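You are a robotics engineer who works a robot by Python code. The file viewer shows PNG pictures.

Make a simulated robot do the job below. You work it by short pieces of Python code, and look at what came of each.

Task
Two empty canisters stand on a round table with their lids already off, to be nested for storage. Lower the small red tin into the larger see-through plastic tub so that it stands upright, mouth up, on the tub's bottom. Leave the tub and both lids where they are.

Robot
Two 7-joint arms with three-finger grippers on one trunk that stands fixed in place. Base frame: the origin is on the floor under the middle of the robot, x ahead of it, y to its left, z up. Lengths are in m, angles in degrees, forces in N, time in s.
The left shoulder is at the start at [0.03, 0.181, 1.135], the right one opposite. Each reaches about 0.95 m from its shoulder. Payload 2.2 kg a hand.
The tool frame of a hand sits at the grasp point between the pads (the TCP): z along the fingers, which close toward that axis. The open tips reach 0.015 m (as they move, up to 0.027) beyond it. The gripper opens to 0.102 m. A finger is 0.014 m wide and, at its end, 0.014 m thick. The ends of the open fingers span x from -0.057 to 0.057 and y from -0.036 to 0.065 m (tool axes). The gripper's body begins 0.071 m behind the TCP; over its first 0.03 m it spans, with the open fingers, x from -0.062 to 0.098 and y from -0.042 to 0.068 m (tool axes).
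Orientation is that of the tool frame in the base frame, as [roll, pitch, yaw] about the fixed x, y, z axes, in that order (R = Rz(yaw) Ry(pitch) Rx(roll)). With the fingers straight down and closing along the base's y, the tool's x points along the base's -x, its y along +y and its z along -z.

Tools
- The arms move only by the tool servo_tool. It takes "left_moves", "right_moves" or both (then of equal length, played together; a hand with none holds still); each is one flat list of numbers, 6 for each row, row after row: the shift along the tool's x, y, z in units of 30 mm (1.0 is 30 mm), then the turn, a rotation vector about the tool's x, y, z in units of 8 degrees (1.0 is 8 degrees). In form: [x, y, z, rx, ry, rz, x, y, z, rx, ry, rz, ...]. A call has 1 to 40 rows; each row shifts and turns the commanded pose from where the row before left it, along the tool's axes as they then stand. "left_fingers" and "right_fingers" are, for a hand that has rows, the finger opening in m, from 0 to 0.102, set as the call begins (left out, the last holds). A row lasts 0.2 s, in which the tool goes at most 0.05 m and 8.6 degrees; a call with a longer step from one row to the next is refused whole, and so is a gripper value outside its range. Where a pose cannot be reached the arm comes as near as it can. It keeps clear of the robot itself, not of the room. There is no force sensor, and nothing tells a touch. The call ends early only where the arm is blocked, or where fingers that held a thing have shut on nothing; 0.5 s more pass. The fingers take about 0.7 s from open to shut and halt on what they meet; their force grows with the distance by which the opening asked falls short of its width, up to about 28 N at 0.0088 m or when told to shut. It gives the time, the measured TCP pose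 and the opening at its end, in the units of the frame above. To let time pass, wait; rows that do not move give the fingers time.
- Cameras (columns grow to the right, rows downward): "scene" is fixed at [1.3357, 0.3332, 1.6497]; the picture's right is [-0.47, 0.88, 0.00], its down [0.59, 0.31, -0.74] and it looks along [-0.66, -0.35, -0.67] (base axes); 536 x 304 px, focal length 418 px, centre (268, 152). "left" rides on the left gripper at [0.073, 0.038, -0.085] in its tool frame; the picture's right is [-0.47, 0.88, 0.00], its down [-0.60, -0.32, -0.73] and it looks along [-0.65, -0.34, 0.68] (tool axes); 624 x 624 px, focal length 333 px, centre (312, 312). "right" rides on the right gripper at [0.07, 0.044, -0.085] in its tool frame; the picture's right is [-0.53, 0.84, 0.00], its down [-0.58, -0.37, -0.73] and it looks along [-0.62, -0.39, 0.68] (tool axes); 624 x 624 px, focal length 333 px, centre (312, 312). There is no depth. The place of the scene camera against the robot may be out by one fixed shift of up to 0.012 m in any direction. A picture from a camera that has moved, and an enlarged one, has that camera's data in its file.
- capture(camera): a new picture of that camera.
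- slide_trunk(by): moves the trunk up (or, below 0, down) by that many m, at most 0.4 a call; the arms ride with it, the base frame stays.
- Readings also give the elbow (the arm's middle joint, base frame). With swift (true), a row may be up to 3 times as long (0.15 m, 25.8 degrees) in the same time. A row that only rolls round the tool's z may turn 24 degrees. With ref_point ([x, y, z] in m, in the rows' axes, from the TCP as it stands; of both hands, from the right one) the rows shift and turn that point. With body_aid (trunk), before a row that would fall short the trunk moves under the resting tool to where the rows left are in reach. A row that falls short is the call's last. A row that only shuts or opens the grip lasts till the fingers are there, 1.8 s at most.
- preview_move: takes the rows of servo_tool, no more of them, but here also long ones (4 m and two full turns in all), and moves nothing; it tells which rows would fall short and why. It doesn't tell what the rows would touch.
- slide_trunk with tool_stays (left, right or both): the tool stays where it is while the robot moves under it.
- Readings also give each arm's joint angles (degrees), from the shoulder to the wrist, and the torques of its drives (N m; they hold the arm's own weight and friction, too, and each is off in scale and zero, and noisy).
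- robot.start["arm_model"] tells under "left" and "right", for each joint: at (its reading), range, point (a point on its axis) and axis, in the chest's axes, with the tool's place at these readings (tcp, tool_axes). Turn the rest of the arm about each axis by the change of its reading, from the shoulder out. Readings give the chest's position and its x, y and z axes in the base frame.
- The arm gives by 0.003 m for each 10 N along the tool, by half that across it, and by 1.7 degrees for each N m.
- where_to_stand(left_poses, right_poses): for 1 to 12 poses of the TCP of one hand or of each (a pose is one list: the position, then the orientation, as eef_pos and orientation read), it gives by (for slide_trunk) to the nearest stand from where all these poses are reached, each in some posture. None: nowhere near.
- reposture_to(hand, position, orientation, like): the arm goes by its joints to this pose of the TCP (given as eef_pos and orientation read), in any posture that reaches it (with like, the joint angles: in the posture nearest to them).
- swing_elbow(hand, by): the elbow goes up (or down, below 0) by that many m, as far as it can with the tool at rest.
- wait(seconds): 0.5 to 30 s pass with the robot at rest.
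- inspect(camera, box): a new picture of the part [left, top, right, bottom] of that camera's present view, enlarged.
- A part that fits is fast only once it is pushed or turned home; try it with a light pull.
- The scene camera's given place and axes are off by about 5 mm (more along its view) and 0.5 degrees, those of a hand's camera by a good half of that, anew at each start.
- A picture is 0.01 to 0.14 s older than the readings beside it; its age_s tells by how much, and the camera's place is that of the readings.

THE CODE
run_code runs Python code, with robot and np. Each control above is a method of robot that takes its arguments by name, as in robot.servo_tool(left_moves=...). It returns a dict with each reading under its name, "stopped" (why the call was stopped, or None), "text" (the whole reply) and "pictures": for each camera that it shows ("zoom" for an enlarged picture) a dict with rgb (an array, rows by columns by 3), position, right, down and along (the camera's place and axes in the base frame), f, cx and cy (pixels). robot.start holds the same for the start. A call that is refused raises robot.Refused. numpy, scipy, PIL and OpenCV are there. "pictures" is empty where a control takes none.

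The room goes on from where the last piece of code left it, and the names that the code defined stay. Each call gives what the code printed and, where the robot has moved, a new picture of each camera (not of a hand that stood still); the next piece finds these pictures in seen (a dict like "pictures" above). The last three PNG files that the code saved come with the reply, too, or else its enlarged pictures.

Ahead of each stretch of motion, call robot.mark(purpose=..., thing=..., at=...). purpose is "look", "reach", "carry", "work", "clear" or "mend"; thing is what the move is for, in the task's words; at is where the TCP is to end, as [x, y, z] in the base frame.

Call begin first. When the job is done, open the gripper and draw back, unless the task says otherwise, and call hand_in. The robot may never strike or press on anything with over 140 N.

Request:
begin()

```text
The code runs in /workdir/runs/start0.
time_s: 0.0
left_eef_pos: [0.6391, 0.1758, 0.9413]
left_orientation: [-180.0, -0.1, -180.0]
left_gripper_width: 0.1002
left_joint angles: [-1.6, 49.2, 0.2, 78.4, -24.6, 55.3, 16.3]
left_joint torques: [-12.85, -19.45, -16.21, -8.36, -0.07, -0.03, 0.15]
left_elbow: [0.3376, 0.2461, 1.3398]
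right_eef_pos: [0.4594, -0.3926, 1.0322]
right_orientation: [-180.0, -0.2, 180.0]
right_gripper_width: 0.0997
right_joint angles: [19.8, 9.3, 13.8, 98.3, -23.5, 53.7, -6.6]
right_joint torques: [-4.03, -16.53, -12.67, -7.44, 0.16, -0.14, -0.17]
right_elbow: [0.1628, -0.3454, 1.4397]
trunk travel left (down, up): [-0.219, 0.321]
chest position: [0.0043, -0.001, 1.134]
chest axes: [[1.0, -0.0004, -0.0034], [0.0004, 1.0, 0.0007], [0.0034, -0.0007, 1.0]]
at 0 s; pictures: scene, right, left
```

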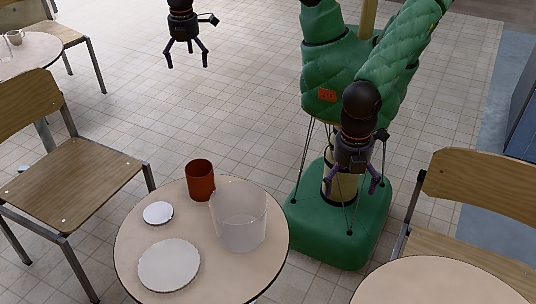

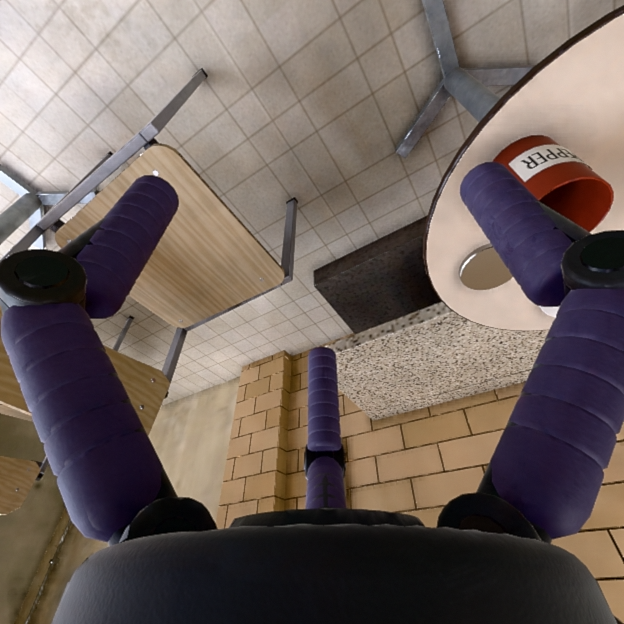

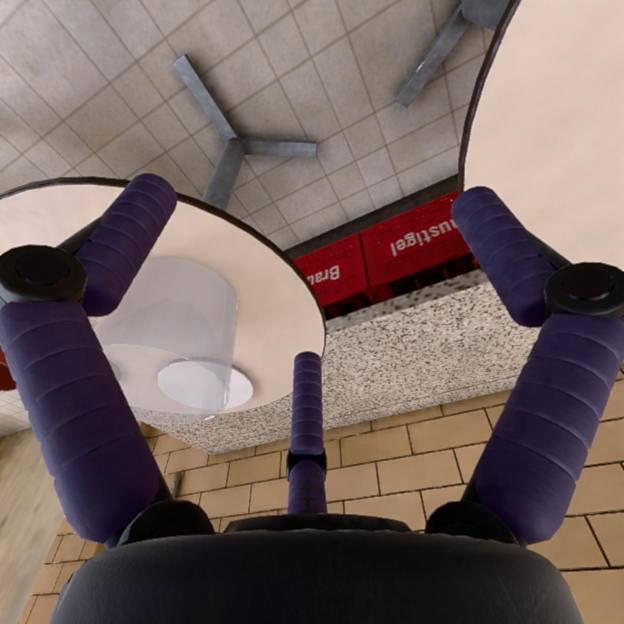

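```python
from PIL import Image
print(robot.start.keys())
for k,v in robot.start['pictures'].items():
    print(k,{a:b for a,b in v.items() if a!='rgb'})
print(robot.start['arm_model'])
z1=robot.inspect(camera='scene',box=[170,145,280,260])
z2=robot.inspect(camera='scene',box=[100,140,300,304])
for z in (z1,z2):
    p=z['pictures']['zoom']; print(p['rgb'].shape,{a:b for a,b in p.items() if a!='rgb'})
```

```text
dict_keys(['stopped', 'text', 'time_s', 'left_eef_pos', 'left_orientation', 'left_gripper_width', 'left_joint angles', 'left_joint torques', 'left_elbow', 'right_eef_pos', 'right_orientation', 'right_gripper_width', 'right_joint angles', 'right_joint torques', 'right_elbow', 'trunk travel left (down, up)', 'chest position', 'chest axes', 'pictures', 'arm_model'])
scene {'position': array([1.3357, 0.3332, 1.6497]), 'right': array([-0.4676,  0.8839,  0.    ]), 'down': array([ 0.5923,  0.3133, -0.7423]), 'along': array([-0.6562, -0.3471, -0.67  ]), 'f': 417.6, 'cx': 268.0, 'cy': 152.0, 'age_s': 0.032}
right {'position': array([ 0.3899, -0.3491,  1.1175]), 'right': array([5.349e-01, 8.449e-01, 8.000e-04]), 'down': array([ 0.5767, -0.3658,  0.7305]), 'along': array([ 0.6175, -0.3904, -0.6829]), 'f': 333.1, 'cx': 312.0, 'cy': 312.0, 'age_s': 0.026}
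left {'position': array([0.5643, 0.2142, 1.0252]), 'right': array([4.640e-01, 8.858e-01, 6.000e-04]), 'down': array([ 0.6053, -0.3176,  0.7299]), 'along': array([ 0.6468, -0.3383, -0.6835]), 'f': 333.1, 'cx': 312.0, 'cy': 312.0, 'age_s': 0.053}
{'left': {'at': [-1.64, 49.17, 0.2, 78.38, -24.64, 55.3, 16.31], 'range': [[-129.0, 129.0], [-84.0, 118.0], [-26.0, 95.0], [2.0, 147.0], [-164.0, 164.0], [-115.0, 115.0], [-172.0, 172.0]], 'point': [[0.0267, 0.1245, -0.156], [0.0262, 0.182, 0.0013], [0.1673, 0.2203, 0.1181], [0.3338, 0.2477, 0.2077], [0.4446, 0.2318, 0.1738], [0.6308, 0.1774, 0.0411], [0.6312, 0.1773, -0.0289]], 'axis': [[-0.0032, 0.3435, 0.9391], [0.0298, 0.9388, -0.3433], [0.0298, 0.9388, -0.3433], [0.0298, 0.9388, -0.3433], [-0.7922, 0.2316, 0.5646], [0.2812, 0.9596, 0.0009], [-0.0057, 0.0007, 1.0]], 'slides': [False, False, False, False, False, False, False], 'tcp': [0.6321, 0.1772, -0.1874], 'tool_axes': [[-1.0, 0.0005, -0.0057], [0.0005, 1.0, -0.0007], [0.0057, -0.0007, -1.0]]}, 'right': {'at': [19.8, 9.35, 13.8, 98.33, -23.51, 53.74, -6.57], 'range': [[-129.0, 129.0], [-84.0, 118.0], [-26.0, 95.0], [2.0, 147.0], [-164.0, 164.0], [-115.0, 115.0], [-172.0, 172.0]], 'point': [[0.0267, -0.1231, -0.1558], [0.0262, -0.1805, 0.0016], [0.0542, -0.2534, 0.1717], [0.1558, -0.3417, 0.3072], [0.2634, -0.3694, 0.2705], [0.4524, -0.3912, 0.1326], [0.4528, -0.3913, 0.0626]], 'axis': [[0.0032, 0.3423, -0.9396], [0.3377, 0.884, 0.3232], [0.3377, 0.884, 0.3232], [0.3377, 0.884, 0.3232], [0.8044, -0.0928, -0.5868], [0.1147, 0.9934, 0.0001], [0.0058, -0.0005, -1.0]], 'slides': [False, False, False, False, False, False, False], 'tcp': [0.4538, -0.3913, -0.0959], 'tool_axes': [[-1.0, 0.0004, -0.0058], [0.0004, 1.0, -0.0005], [0.0058, -0.0005, -1.0]]}}
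(304, 536, 3) {'position': array([1.3357, 0.3332, 1.6497]), 'right': array([-0.4676,  0.8839,  0.    ]), 'down': array([ 0.5923,  0.3133, -0.7423]), 'along': array([-0.6562, -0.3471, -0.67  ]), 'f': 1104.0, 'cx': 381.7, 'cy': 18.5, 'age_s': 0.032}
(304, 536, 3) {'position': array([1.3357, 0.3332, 1.6497]), 'right': array([-0.4676,  0.8839,  0.    ]), 'down': array([ 0.5923,  0.3133, -0.7423]), 'along': array([-0.6562, -0.3471, -0.67  ]), 'f': 774.1, 'cx': 394.0, 'cy': 22.2, 'age_s': 0.032}
at 0 s; pictures: 002_zoom.png, 003_zoom.png
```

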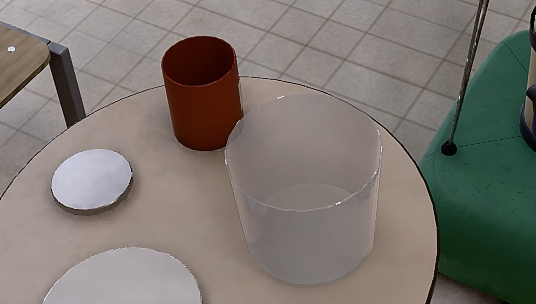

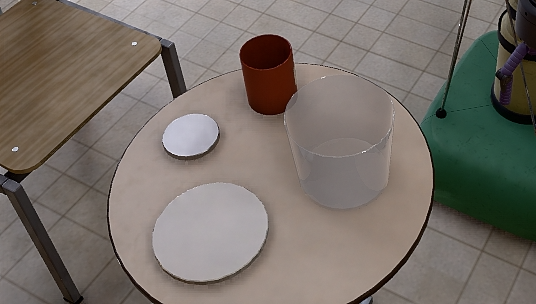

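```python
Z={}
def zoom(name,cam,box,up=2):
    z=robot.inspect(camera=cam,box=box)['pictures']['zoom']
    Z[name]=z
    im=Image.fromarray(z['rgb']); im=im.resize((im.width*up,im.height*up),Image.BICUBIC); im.save(name+'.png')
    print(name,z['rgb'].shape,z['f'],z['cx'],z['cy'])
    return z
zoom('s_tin','scene',[156,155,246,206])
zoom('s_tub','scene',[170,175,310,255])
zoom('r_tin','right',[450,110,624,284],up=2)
```

```text
s_tin (304, 536, 3) 2487.1 667.0 -17.7
s_tub (304, 536, 3) 1586.9 374.4 -87.4
r_tin (624, 624, 3) 1194.5 -494.9 724.4
at 0 s; pictures: s_tin.png, s_tub.png, r_tin.png
```

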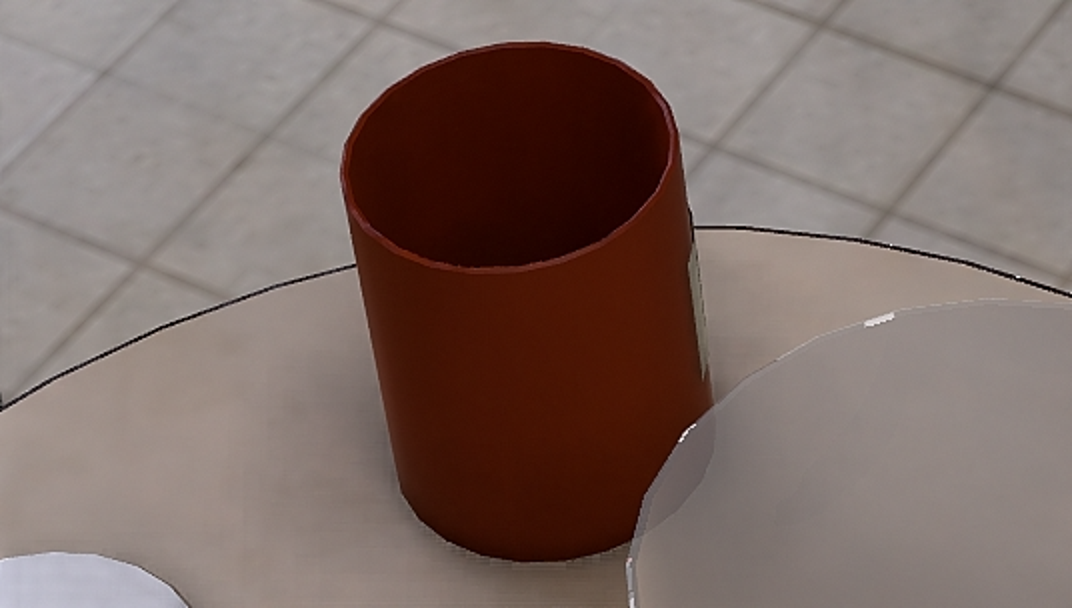

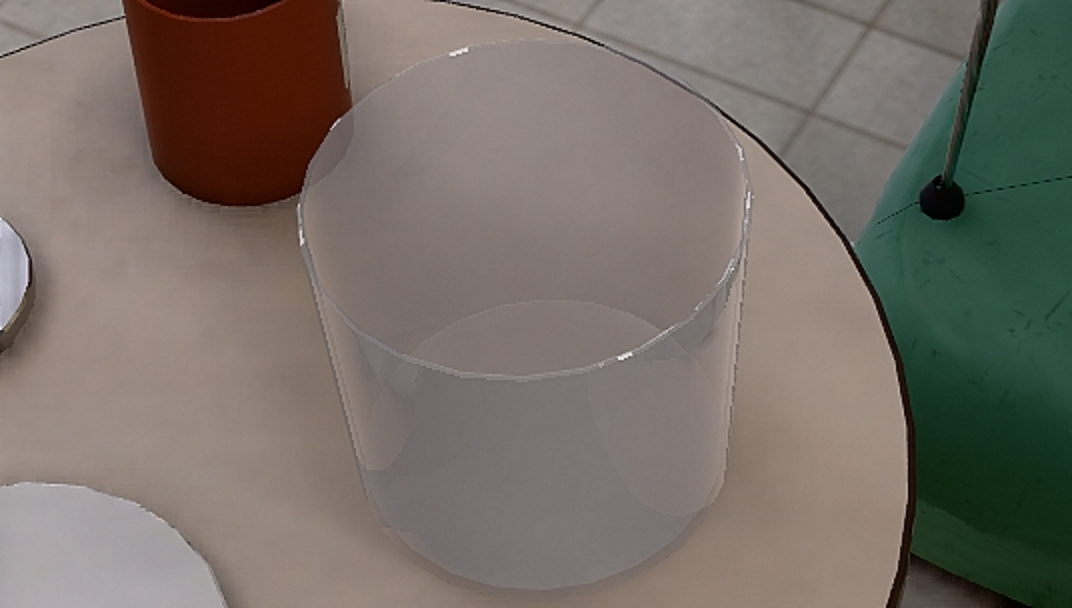

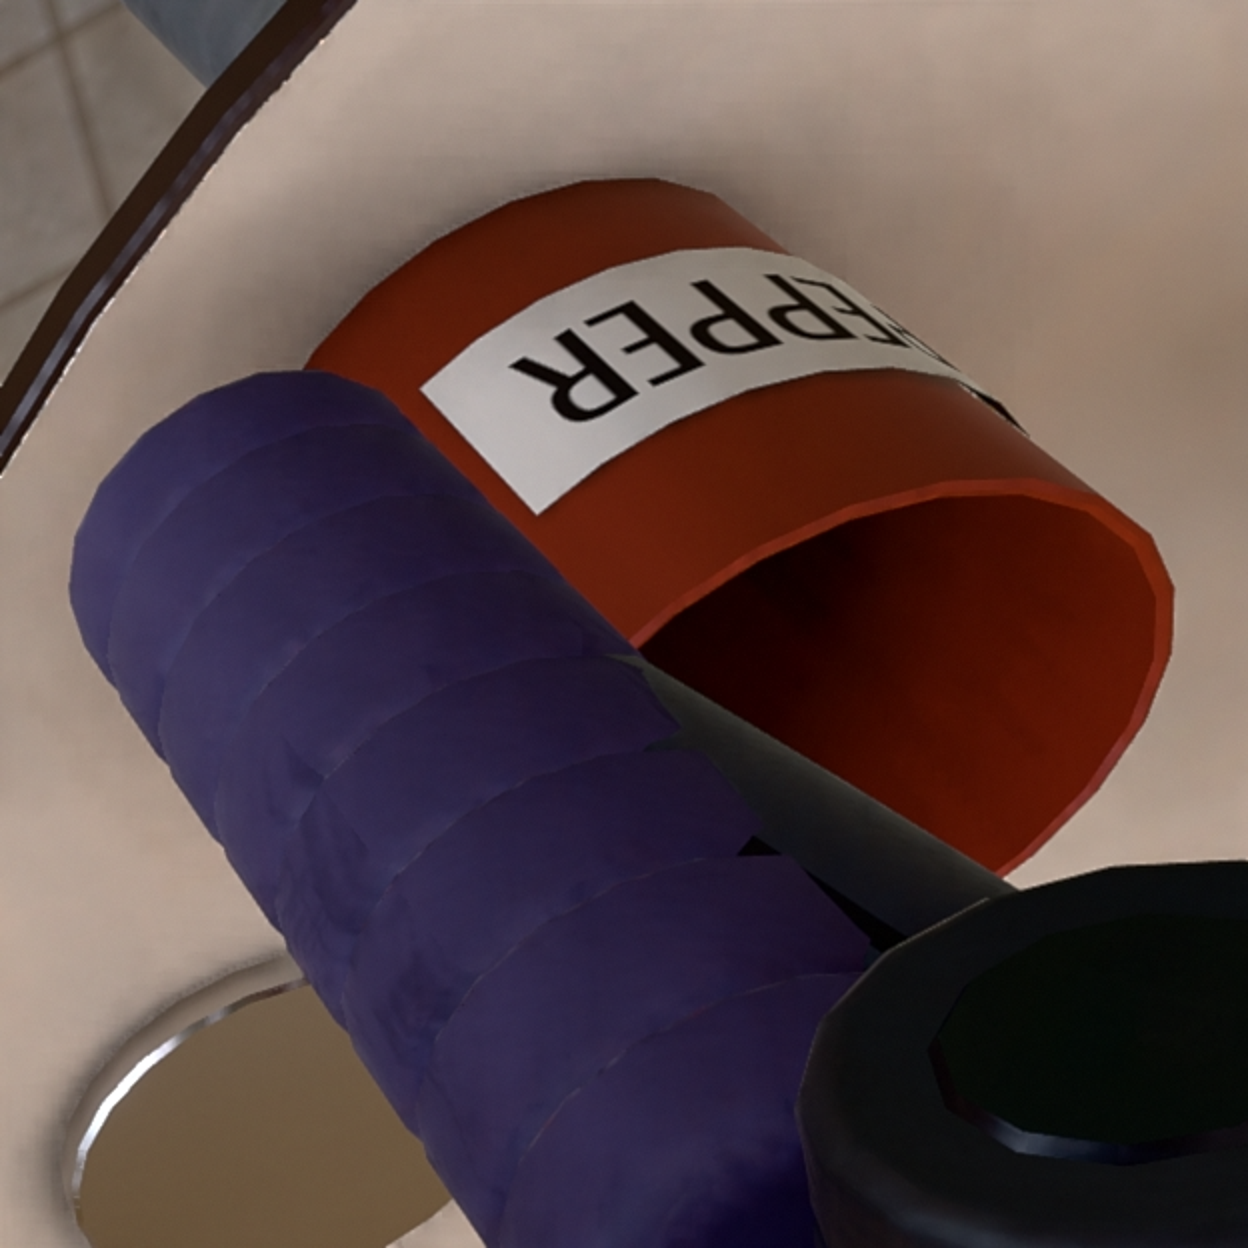

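```python
zoom('l_tub','left',[70,230,280,440],up=2)
zoom('l_tab','left',[0,130,350,480],up=2)
zoom('r_tab','right',[290,0,624,334],up=2)
```

```text
l_tub (624, 624, 3) 989.7 719.1 243.7
l_tab (624, 624, 3) 593.8 556.3 324.5
r_tab (624, 624, 3) 622.3 41.1 582.9
at 0 s; pictures: l_tub.png, l_tab.png, r_tab.png
```

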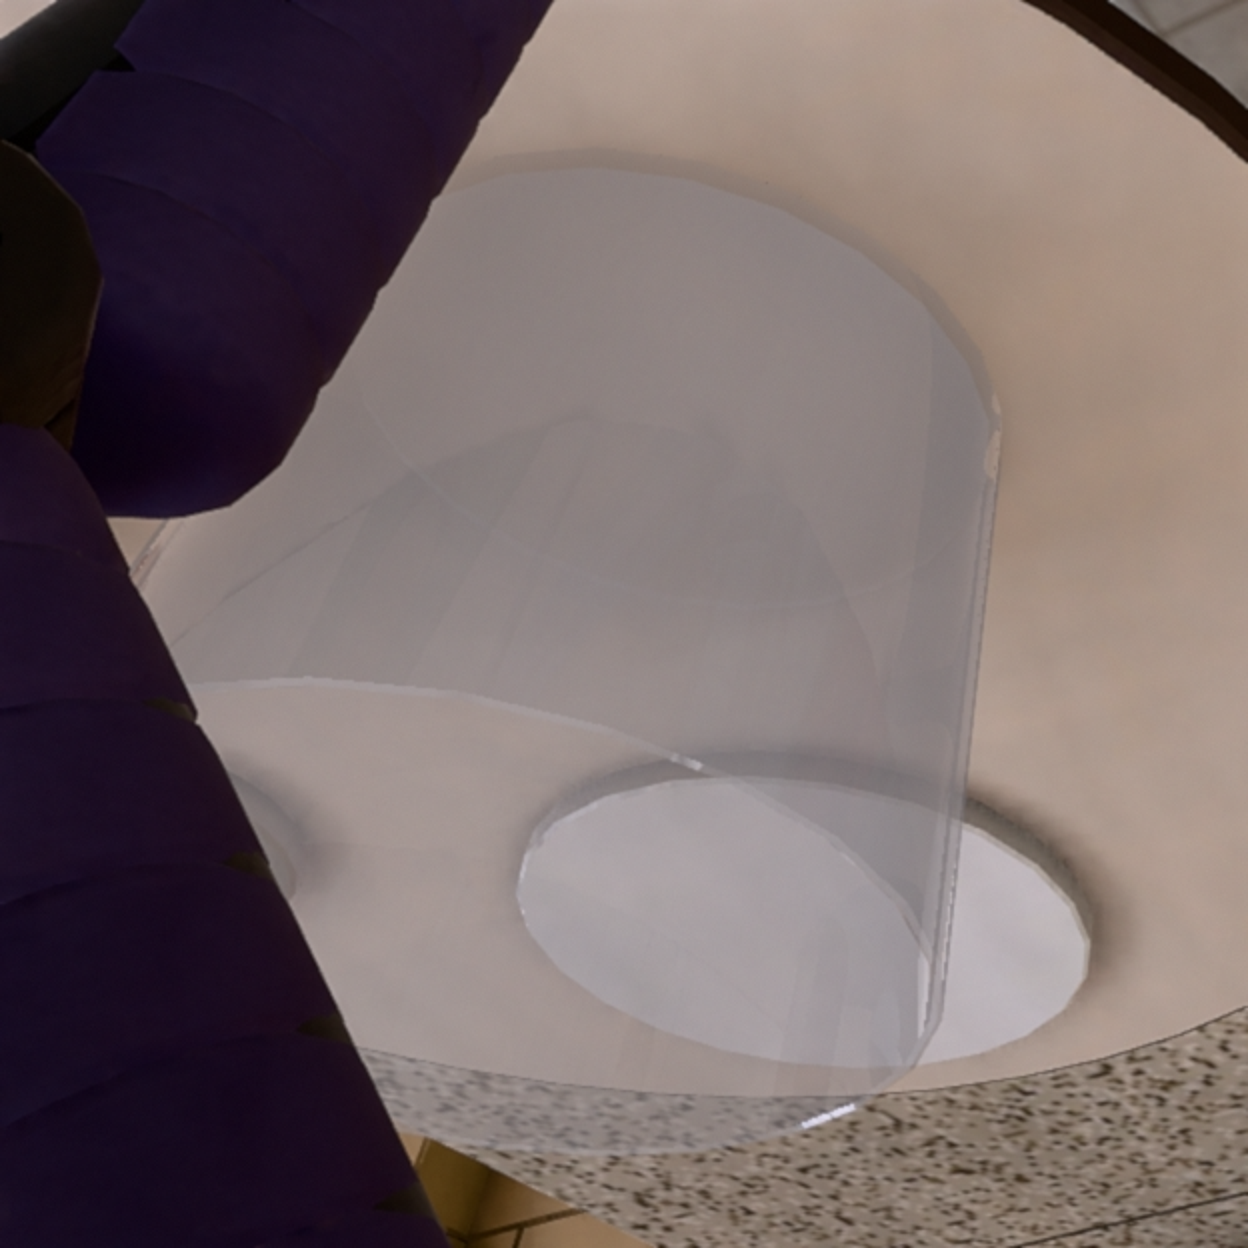

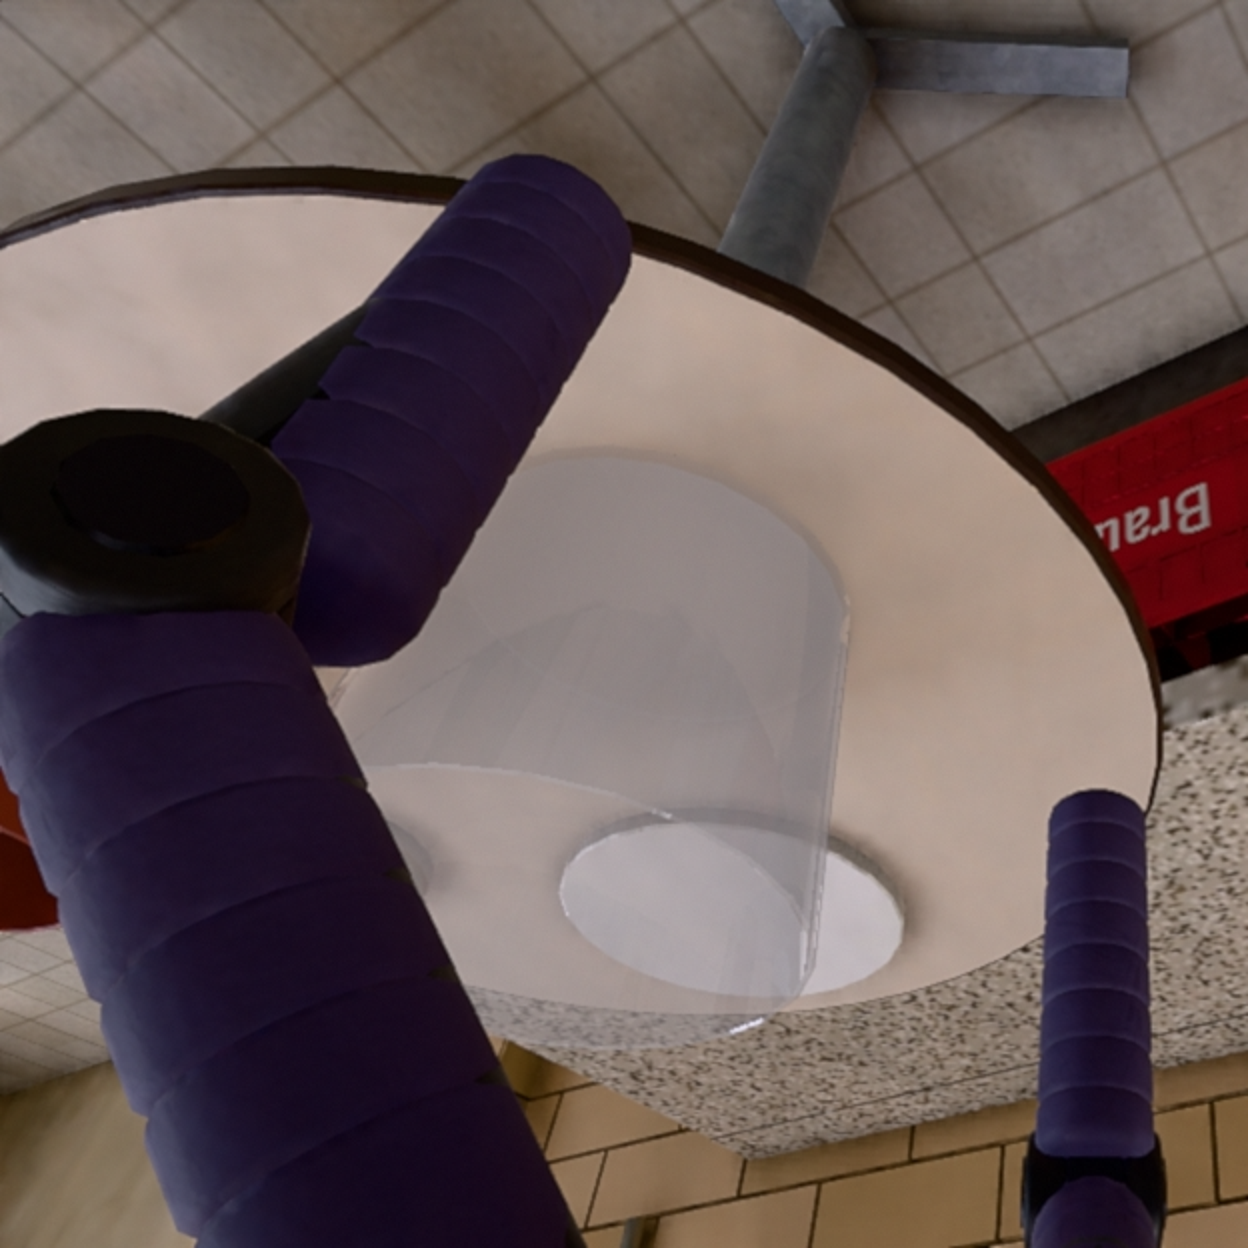

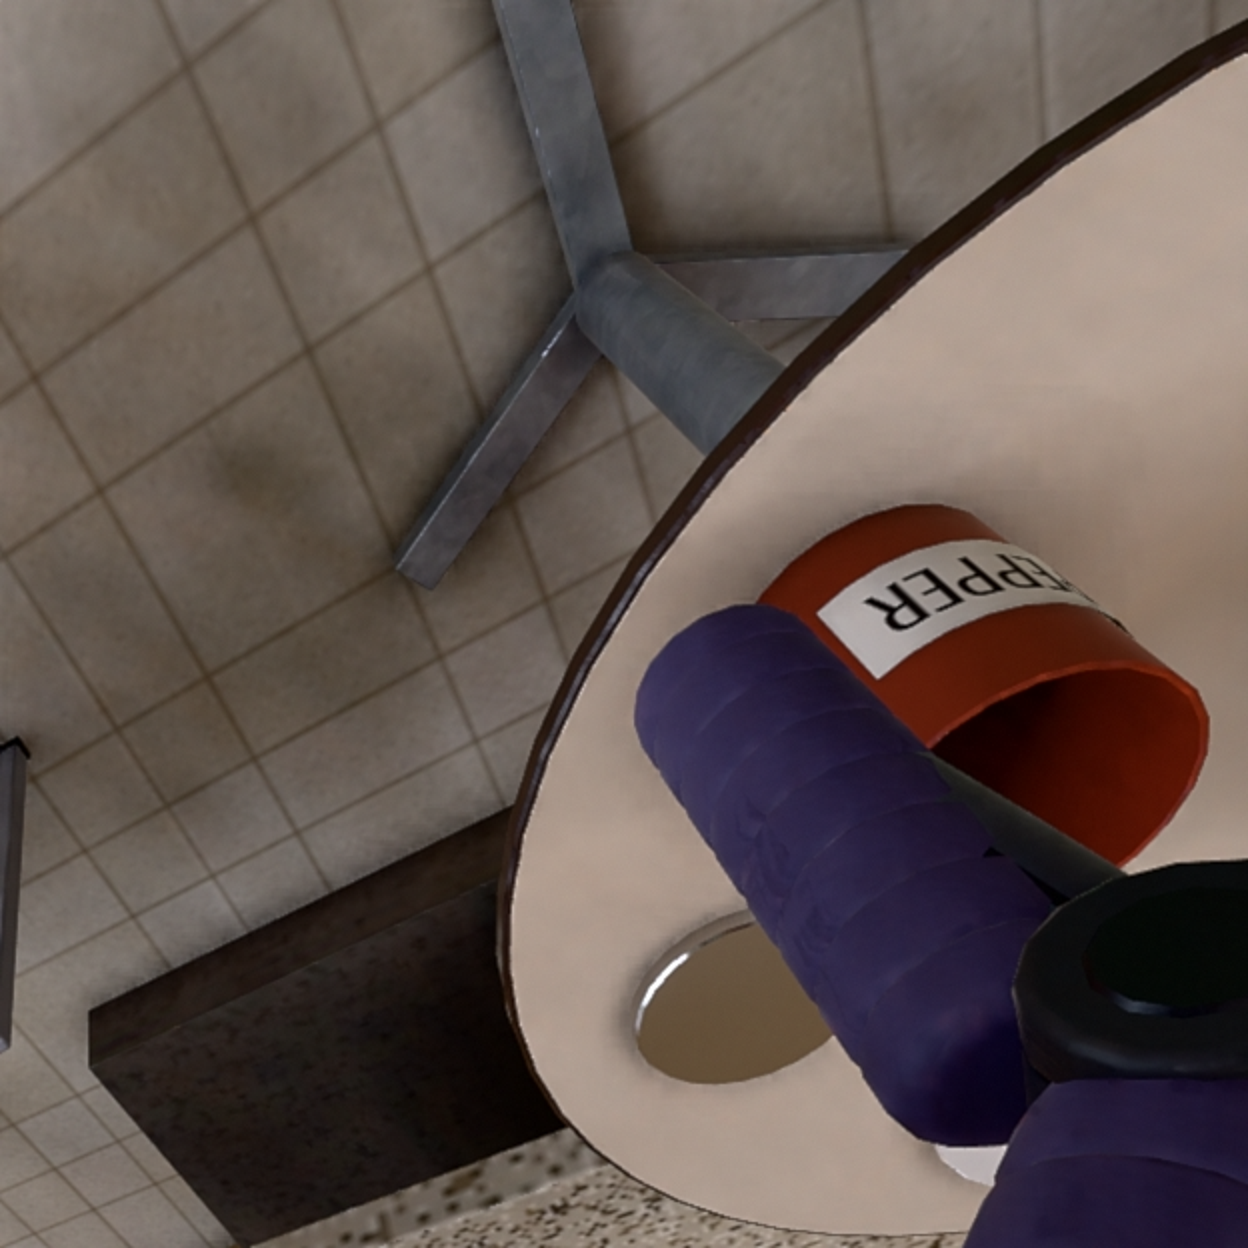

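```python
from scipy.optimize import least_squares
from scipy.spatial.transform import Rotation as Rot
Z['s_tab']=z2['pictures']['zoom']
def ray(p,u,v):
    d=p['along']+p['right']*(u-p['cx'])/p['f']+p['down']*(v-p['cy'])/p['f']
    return np.array(p['position']),d
def proj(p,P):
    q=np.asarray(P)-p['position']; w=q@p['along']
    return np.stack([p['cx']+p['f']*(q@p['right'])/w,p['cy']+p['f']*(q@p['down'])/w],-1)
obs=[
('s_tin','scene',2,'tin_top',[(341,175),(347,140),(380,97),(435,62),(480,47),(535,41),(580,47),(625,63),(660,95),(678,135),(672,170),(645,212),(600,245),(540,268),(480,274),(430,267),(380,243),(352,212)]),
('s_tin','scene',2,'tin_bot',[(402,492),(420,521),(450,543),(490,557),(535,562),(580,557),(620,544),(685,502),(708,470)]),
('r_tin','right',2,'tin_top',[(640,634),(740,558),(850,506),(950,481),(1030,479),(1095,493),(1150,535),(1173,590),(1171,655),(1145,722),(1090,797),(1010,872)]),
('r_tin','right',2,'tin_bot',[(310,360),(360,298),(435,241),(510,203),(585,182),(655,178),(712,194)]),
('s_tub','scene',2,'tub_top',[(298,215),(307,170),(335,122),(385,81),(455,50),(530,39),(600,46),(715,108),(742,145),(754,200),(740,262),(697,316),(625,360),(530,380),(465,377),(400,358),(340,316),(305,262)]),
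('s_tub','scene',2,'tub_bot',[(385,530),(420,560),(470,582),(530,590),(600,581),(660,558),(700,523),(722,485)]),
('l_tub','left',2,'tub_top',[(200,684),(305,677),(450,691),(600,727),(700,762),(835,835),(900,899),(938,965),(942,1020),(915,1068),(830,1120),(740,1146),(620,1157),(500,1151)]),
('l_tub','left',2,'tub_bot',[(445,195),(510,175),(595,167),(690,180),(780,209),(860,253),(930,312),(975,372),(996,420)]),
('l_tab','left',2,'table',[(10,246),(130,208),(230,195),(330,194),(440,205),(640,256),(800,320),(900,379),(1000,458),(1080,548),(1130,626),(1156,710),(1150,790),(1030,944),(900,990),(800,1010),(600,1010),(480,991)]),
('r_tab','right',2,'table',[(1240,58),(1140,116),(1050,176),(910,289),(800,398),(720,487),(640,593),(580,695),(535,800),(514,900),(512,980),(530,1050),(570,1120),(650,1180),(750,1217),(850,1233),(950,1233)]),
('s_tab','scene',1,'table',[(108,205),(117,165),(140,127),(175,98),(215,78),(320,66),(400,103),(424,140),(432,185),(423,225),(395,268),(360,297),(140,290),(117,250)]),
('s_tin','scene',2,'table',[(5,408),(160,331),(280,288),(350,268),(700,229),(850,241),(970,265),(1065,296)]),
('s_tub','scene',2,'table',[(450,4),(560,31),(780,166),(850,252),(888,335),(907,430),(907,520),(895,595)]),
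]
names=['tz','tx','ty','tr','cx','cy','cr','ch','ux','uy','ur','uh','urb']
x0=np.array([0.72,0.7,-0.12,0.25,0.58,-0.2,0.04,0.11,0.65,-0.05,0.075,0.14,0.075])
def circles(x):
    d=dict(zip(names,x))
    return {'table':(d['tx'],d['ty'],d['tz'],d['tr']),'tin_top':(d['cx'],d['cy'],d['tz']+d['ch'],d['cr']),'tin_bot':(d['cx'],d['cy'],d['tz'],d['cr']),
            'tub_top':(d['ux'],d['uy'],d['tz']+d['uh'],d['ur']),'tub_bot':(d['ux'],d['uy'],d['tz'],d['urb'])}
cams=['scene','left','right']
def corr(p,c):
    # c: shift (camera axes) and rotation (camera axes)
    A=np.array([p['right'],p['down'],p['along']]).T
    A2=A@Rot.from_rotvec(c[3:]).as_matrix()
    q=dict(p); q['position']=p['position']+A@c[:3]; q['right'],q['down'],q['along']=A2.T
    return q
th=np.linspace(0,2*np.pi,721)
def cdist(p,C,pts):
    P=np.stack([C[0]+C[3]*np.cos(th),C[1]+C[3]*np.sin(th),C[2]+0*th],1)
    uv=proj(p,P); out=[]
    for q in pts:
        i=np.argmin(((uv[:-1]-q)**2).sum(1)); t=uv[i+1]-uv[i-1 if i>0 else -2]; t/=np.linalg.norm(t)
        e=q-uv[i]; out.append(t[0]*e[1]-t[1]*e[0])
    return np.array(out)
def res(x,show=False):
    C=circles(x[:13]); r=[]
    for n,cam,up,c,pts in obs:
        k=13+6*cams.index(cam); p=corr(Z[n],x[k:k+6])
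        e=cdist(p,C[c],np.array(pts)/up)
        if show: print(n,c,np.round(np.sqrt((e**2).mean()),2))
        r+=list(e/1.0)
    for i,cam in enumerate(cams):
        c=x[13+6*i:19+6*i]
        r+=list(c[:3]/(0.009 if cam=='scene' else 0.003))+list(c[3:]/np.radians(0.5 if cam=='scene' else 0.3))
    return np.array(r)
s=least_squares(res,np.r_[x0,np.zeros(18)],x_scale=0.01,diff_step=None)
cov=np.linalg.inv(s.jac.T@s.jac)
for n,v,e in zip(names,s.x,np.sqrt(np.diag(cov))): print(n,round(v,4),round(e,4))
print(np.round(s.x[13:].reshape(3,6),4)); res(s.x,True); X=s.x
```

```text
tz 0.7641 0.003
tx 0.7414 0.0027
ty -0.091 0.001
tr 0.2093 0.0012
cx 0.4966 0.003
cy -0.1499 0.0003
cr 0.1252 0.0017
ch 0.1174 0.0008
ux 0.703 0.0025
uy -0.0024 0.0011
ur -0.0656 0.0004
uh 0.1168 0.0008
urb -0.0562 0.0004
[[-0.1019 -0.0779  0.1275 -0.0567  0.2181  0.2495]
 [ 0.0242 -0.0147 -0.0248  0.0058 -0.0345  0.0363]
 [-0.002   0.017   0.0228  0.0572  0.1659 -0.0556]]
s_tin tin_top 40.74
s_tin tin_bot 12.84
r_tin tin_top 62.85
r_tin tin_bot 26.97
s_tub tub_top 3.78
s_tub tub_bot 5.3
l_tub tub_top 1.37
l_tub tub_bot 4.08
l_tab table 3.26
r_tab table 6.96
s_tab table 7.12
s_tin table 6.09
s_tub table 3.64
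at 0 s; pictures: none, as the robot has not moved
```

```python
def bp(p,pts,z):
    o=[]
    for u,v in pts:
        a,d=ray(p,u,v); o.append(a+d*(z-a[2])/d[2])
    return np.array(o)
def cfit(P):
    A=np.c_[2*P[:,0],2*P[:,1],np.ones(len(P))]; b=(P[:,:2]**2).sum(1); c=np.linalg.lstsq(A,b,rcond=None)[0]
    return np.array([c[0],c[1],np.sqrt(c[2]+c[0]**2+c[1]**2)])
for n,cam,up,c,pts in obs:
    zs=[0.70,0.74] if not 'top' in c else [0.82,0.86]
    print(n,c,[ (z,np.round(cfit(bp(Z[n],np.array(pts)/up,z)),3).tolist()) for z in zs])
```

```text
s_tin tin_top [(0.82, [0.675, -0.239, 0.04]), (0.86, [0.707, -0.211, 0.038])]
s_tin tin_bot [(0.7, [0.661, -0.251, 0.042]), (0.74, [0.689, -0.226, 0.04])]
r_tin tin_top [(0.82, [0.676, -0.23, 0.041]), (0.86, [0.638, -0.246, 0.035])]
r_tin tin_bot [(0.7, [0.689, -0.225, 0.043]), (0.74, [0.66, -0.237, 0.039])]
s_tub tub_top [(0.82, [0.73, -0.074, 0.078]), (0.86, [0.759, -0.054, 0.074])]
s_tub tub_bot [(0.7, [0.734, -0.07, 0.071]), (0.74, [0.759, -0.053, 0.068])]
l_tub tub_top [(0.82, [0.792, -0.125, 0.093]), (0.86, [0.747, -0.059, 0.075])]
l_tub tub_bot [(0.7, [0.77, -0.092, 0.073]), (0.74, [0.745, -0.054, 0.064])]
l_tab table [(0.7, [0.82, -0.187, 0.255]), (0.74, [0.789, -0.137, 0.224])]
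r_tab table [(0.7, [0.826, -0.13, 0.248]), (0.74, [0.784, -0.151, 0.224])]
s_tab table [(0.7, [0.795, -0.159, 0.239]), (0.74, [0.818, -0.138, 0.229])]
s_tin table [(0.7, [0.797, -0.154, 0.242]), (0.74, [0.82, -0.133, 0.232])]
s_tub table [(0.7, [0.793, -0.156, 0.237]), (0.74, [0.815, -0.135, 0.227])]
at 0 s; pictures: none, as the robot has not moved
```

```python
x0=np.array([0.722,0.803,-0.147,0.235,0.675,-0.235,0.04,0.10,0.755,-0.062,0.075,0.133,0.069])
s=least_squares(res,np.r_[x0,np.zeros(18)],x_scale=0.01,jac='3-point')
cov=np.linalg.inv(s.jac.T@s.jac)
for n,v,e in zip(names,s.x,np.sqrt(np.diag(cov))): print(n,round(v,4),round(e,4))
print(np.round(s.x[13:].reshape(3,6),4)); res(s.x,True); X=s.x
```

```text
tz 0.7314 0.0031
tx 0.7991 0.0028
ty -0.147 0.0024
tr 0.2319 0.0013
cx 0.6699 0.0024
cy -0.2357 0.0025
cr 0.0397 0.0002
ch 0.0992 0.0007
ux 0.7501 0.0026
uy -0.0578 0.0022
ur 0.0749 0.0004
uh 0.1282 0.0009
urb 0.0634 0.0005
[[-0.0059  0.0089  0.0049  0.0139  0.0082  0.0106]
 [ 0.0005 -0.0003 -0.0015 -0.0011  0.0056 -0.004 ]
 [-0.0003  0.0007  0.0003 -0.0063 -0.0006  0.0022]]
s_tin tin_top 0.52
s_tin tin_bot 0.54
r_tin tin_top 0.51
r_tin tin_bot 0.64
s_tub tub_top 0.32
s_tub tub_bot 2.04
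l_tub tub_top 0.74
l_tub tub_bot 1.56
l_tab table 1.06
r_tab table 0.83
s_tab table 1.27
s_tin table 0.39
s_tub table 0.68
at 0 s; pictures: none, as the robot has not moved
```

```python
zoom('s_rg','scene',[120,0,260,80])
zoom('s_lg','scene',[275,120,435,211])
```

```text
s_rg (304, 536, 3) 1586.9 564.4 577.6
s_lg (304, 536, 3) 1395.1 -22.6 106.9
at 0 s; pictures: s_rg.png, s_lg.png
```

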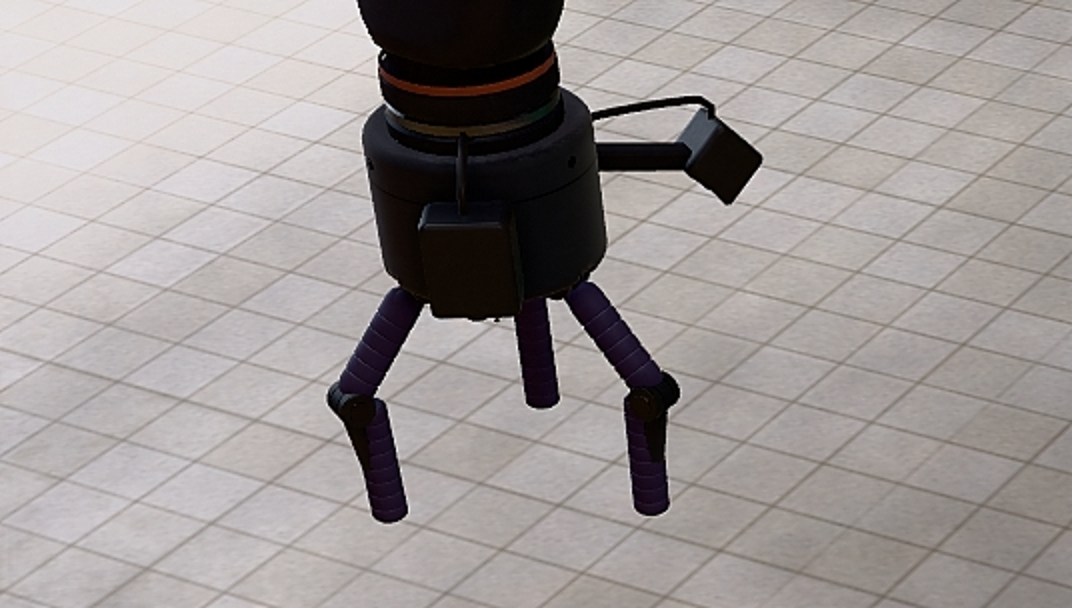

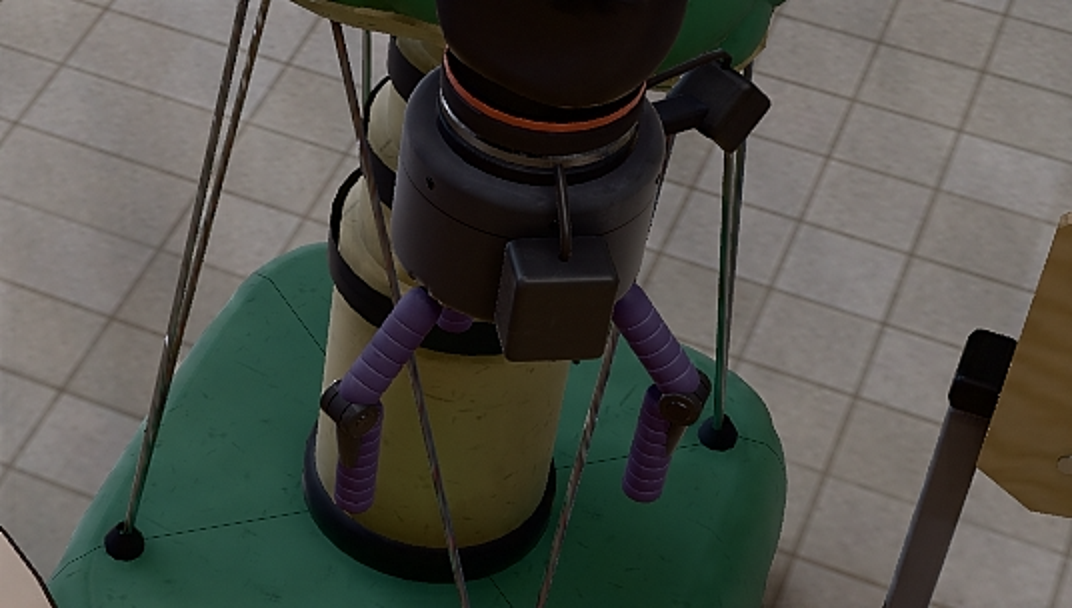

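```python
def Rof(o): return Rot.from_euler('xyz',o,degrees=True)
def rows_to(p0,R0,poses):
    rows=[]; p=np.array(p0,float); R=R0
    for q,S in poses:
        d=R.inv().apply(np.array(q)-p)/0.03; w=np.degrees((R.inv()*S).as_rotvec())/8
        rows+=list(d)+list(w); p=np.array(q,float); R=S
    return [float(v) for v in rows]
st=robot.start
p0=np.array(st['right_eef_pos']); R0=Rof(st['right_orientation'])
Rd=Rof([180,0,180])
for pos in ([0.67,-0.236,0.82],[0.67,-0.236,0.98],[0.75,-0.058,0.98],[0.75,-0.058,0.82],[0.74,-0.06,0.82],[0.73,-0.061,0.82],[0.71,-0.064,0.82],[0.71,-0.064,0.98]):
    r=robot.where_to_stand(right_poses=[pos+[180,0,180]]); print(pos,r['text'])
r=robot.preview_move(right_moves=rows_to(p0,R0,[([0.67,-0.236,0.88],Rd),([0.67,-0.236,0.82],Rd),([0.67,-0.236,0.98],Rd),([0.75,-0.058,0.98],Rd),([0.75,-0.058,0.82],Rd)]))
print(r['text'])
```

```text
[0.67, -0.236, 0.82] by: 0.0
[0.67, -0.236, 0.98] by: 0.0
[0.75, -0.058, 0.98] by: None
[0.75, -0.058, 0.82] by: None
[0.74, -0.06, 0.82] by: None
[0.73, -0.061, 0.82] by: None
[0.71, -0.064, 0.82] by: None
[0.71, -0.064, 0.98] by: None
right hand would fall short: row 4, 5 (row 4: the arm is stretched; short by 0.011 m and 0.0 degrees; no clear posture reaches the last pose from here; it does with the tool turned by [21.0, -21.0, 0.0] degrees about the base axes; with body_aid the robot looks for a place from which the rows are in reach)
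at 0 s; pictures: scene
```

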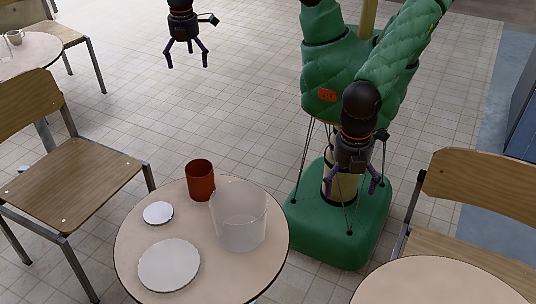

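```python
am=st['arm_model']
def fk(hand,q,chest=None,axes=None):
    m=am[hand]; chest=np.array(st['chest position'] if chest is None else chest); A=np.array(st['chest axes'] if axes is None else axes).T
    R=np.eye(3); t=np.zeros(3); pts=[]
    for i in range(7):
        p=np.array(m['point'][i]); a=np.array(m['axis'][i]); a=a/np.linalg.norm(a)
        pts.append(chest+A@(R@p+t))
        Ri=Rot.from_rotvec(a*np.radians(q[i]-m['at'][i])).as_matrix()
        t=t+R@(p-Ri@p); R=R@Ri
    return chest+A@(R@np.array(m['tcp'])+t), A@R@np.array(m['tool_axes']).T, np.array(pts)
print(fk('right',st['right_joint angles']))
best=[]
for q3 in range(-26,30,2):
    for q4 in range(2,60,2):
        P=fk('right',[0,50,q3,q4,0,0,0])[2]; best.append((np.linalg.norm(P[5]-P[1]),q3,q4))
print(sorted(best)[-3:])
sh=np.array([0.031,-0.1815]); tub=np.array([0.7501,-0.0578]); u=(tub-sh)/np.linalg.norm(tub-sh)
def lean(deg,yaw=180):
    ax=np.array([u[1],-u[0],0.])
    return Rot.from_rotvec(ax*np.radians(deg))*Rof([180,0,yaw])
print(lean(5).apply([0,0,1]))
for d,l in [(0,0),(0,2),(0,3),(0,4),(0,6),(0,8),(0.01,0),(0.02,0),(0.03,0),(0.04,0)]:
    t=tub-d*u; R=lean(l)
    r=robot.preview_move(right_moves=rows_to(p0,R0,[([0.67,-0.236,0.88],R),([0.67,-0.236,0.82],R),([0.67,-0.236,0.97],R),([*t,0.97],R),([*t,0.90],R),([*t,0.82],R)]))
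    print(d,l,r['text'])
```

```text
(array([ 0.45797486, -0.39267232,  1.03682198]), array([[-1.00001298e+00,  8.28292188e-04,  4.34335432e-03],
       [ 8.32631549e-04,  1.00000016e+00, -2.18196095e-04],
       [-4.34361346e-03, -2.15547578e-04, -1.00001351e+00]]), array([[ 0.03042104, -0.12400162,  0.97802305],
       [ 0.03043324, -0.1815116 ,  1.13538457],
       [ 0.05883079, -0.25449958,  1.30538191],
       [ 0.16072705, -0.34292378,  1.44057945],
       [ 0.26822435, -0.37070708,  1.40363998],
       [ 0.45690773, -0.39263668,  1.26532517],
       [ 0.45720571, -0.39271695,  1.19532421]]))
[(np.float64(0.7258285172911567), -10, 16), (np.float64(0.7258293464732783), -10, 18), (np.float64(0.7258830156748628), -12, 18)]
[ 0.08589416  0.01477556 -0.9961947 ]
0 0 right hand would fall short: row 4, 5, 6 (row 4: the arm is stretched; short by 0.011 m and 0.0 degrees; no clear posture reaches the last pose from here; it does with the tool turned by [21.0, -21.0, 0.0] degrees about the base axes; with body_aid the robot looks for a place from which the rows are in reach)
0 2 every row is in reach
0 3 every row is in reach
0 4 every row is in reach
0 6 every row is in reach
0 8 every row is in reach
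0.01 0 every row is in reach
0.02 0 every row is in reach
0.03 0 every row is in reach
0.04 0 every row is in reach
at 0 s; pictures: scene
```

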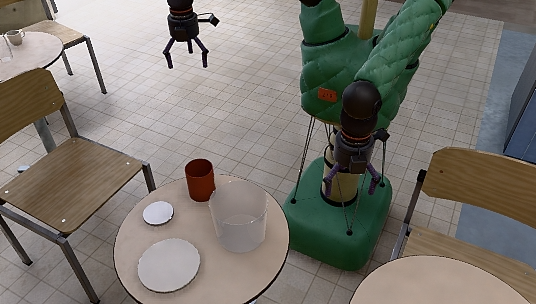

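```python
from scipy.spatial.transform import Slerp
from scipy.special import comb
def bez(ctrl,n=400):
    c=np.array(ctrl,float); k=len(c)-1; t=np.linspace(0,1,n)[:,None]
    return sum(comb(k,i)*t**i*(1-t)**(k-i)*c[i] for i in range(k+1))
def timed(P,Ra,Rb,vmax=0.04,nmin=3,ramp=3):
    s=np.r_[0,np.cumsum(np.linalg.norm(np.diff(P,axis=0),axis=1))]; L=s[-1]
    n=nmin
    while True:
        i=np.arange(n)+0.5; w=np.minimum(1,np.minimum(i,n-i)/ramp+0.1); w=w/w.sum()*L
        if w.max()<=vmax: break
        n+=1
    ss=np.minimum(np.cumsum(w),L); sl=Slerp([0,1],Rot.concatenate([Ra,Rb]))
    return [(np.array([np.interp(a,s,P[:,j]) for j in range(3)]),sl(min(1,a/L))) for a in ss]
def show(r):
    for k in ('stopped','time_s','right_eef_pos','right_orientation','right_gripper_width','right_joint angles','right_joint torques','right_elbow','chest position'): print(k,r.get(k))
RL=lean(4); zt=RL.apply([0,0,1])
tin=np.array([0.6699,-0.2357]); ztop=0.8306
grasp=np.array([*tin,ztop-0.008]); pre=grasp-zt*0.05
path=timed(bez([p0,[0.60,-0.285,1.0],pre-zt*0.06,pre]),R0,RL,vmax=0.042)
rows=rows_to(p0,R0,path); print(len(path),robot.preview_move(right_moves=rows)['text'])
robot.mark(purpose='reach',thing='small red tin',at=[float(v) for v in grasp])
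r=robot.servo_tool(right_moves=rows); show(r)
```

```text
11 every row is in reach
stopped None
time_s 3.5
right_eef_pos [0.6669, -0.2361, 0.8756]
right_orientation [179.5, 4.0, 179.6]
right_gripper_width 0.0997
right_joint angles [5.9, 48.4, 14.4, 65.1, -25.6, 48.5, 10.2]
right_joint torques [-7.87, -25.08, -15.43, -7.25, 0.27, -0.19, -0.21]
right_elbow [0.3521, -0.2735, 1.2907]
chest position [0.0046, 0.0006, 1.1335]
at 4 s; pictures: scene, right
```

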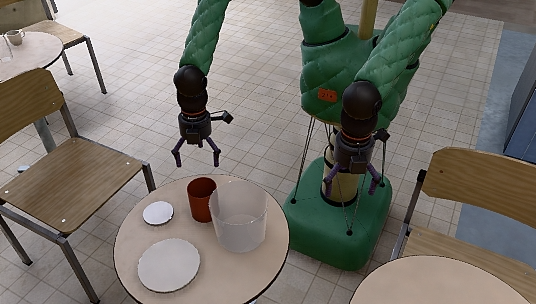

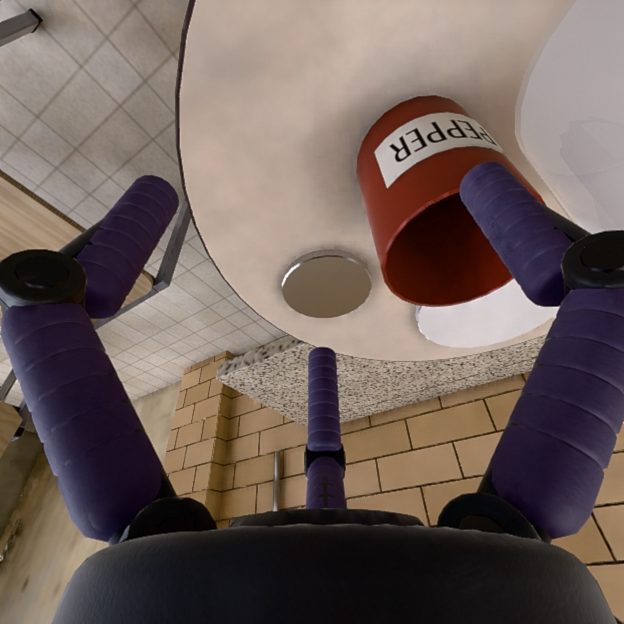

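```python
cur=r
zoom('s_tin2','scene',[156,173,246,224])
zoom('s_tub2','scene',[170,175,310,255])
zoom('r_tin2','right',[304,30,624,350],up=2)
```

```text
s_tin2 (304, 536, 3) 2487.1 667.0 -124.9
s_tub2 (304, 536, 3) 1586.9 374.4 -87.4
r_tin2 (624, 624, 3) 649.5 15.6 549.9
at 4 s; pictures: s_tin2.png, s_tub2.png, r_tin2.png
```

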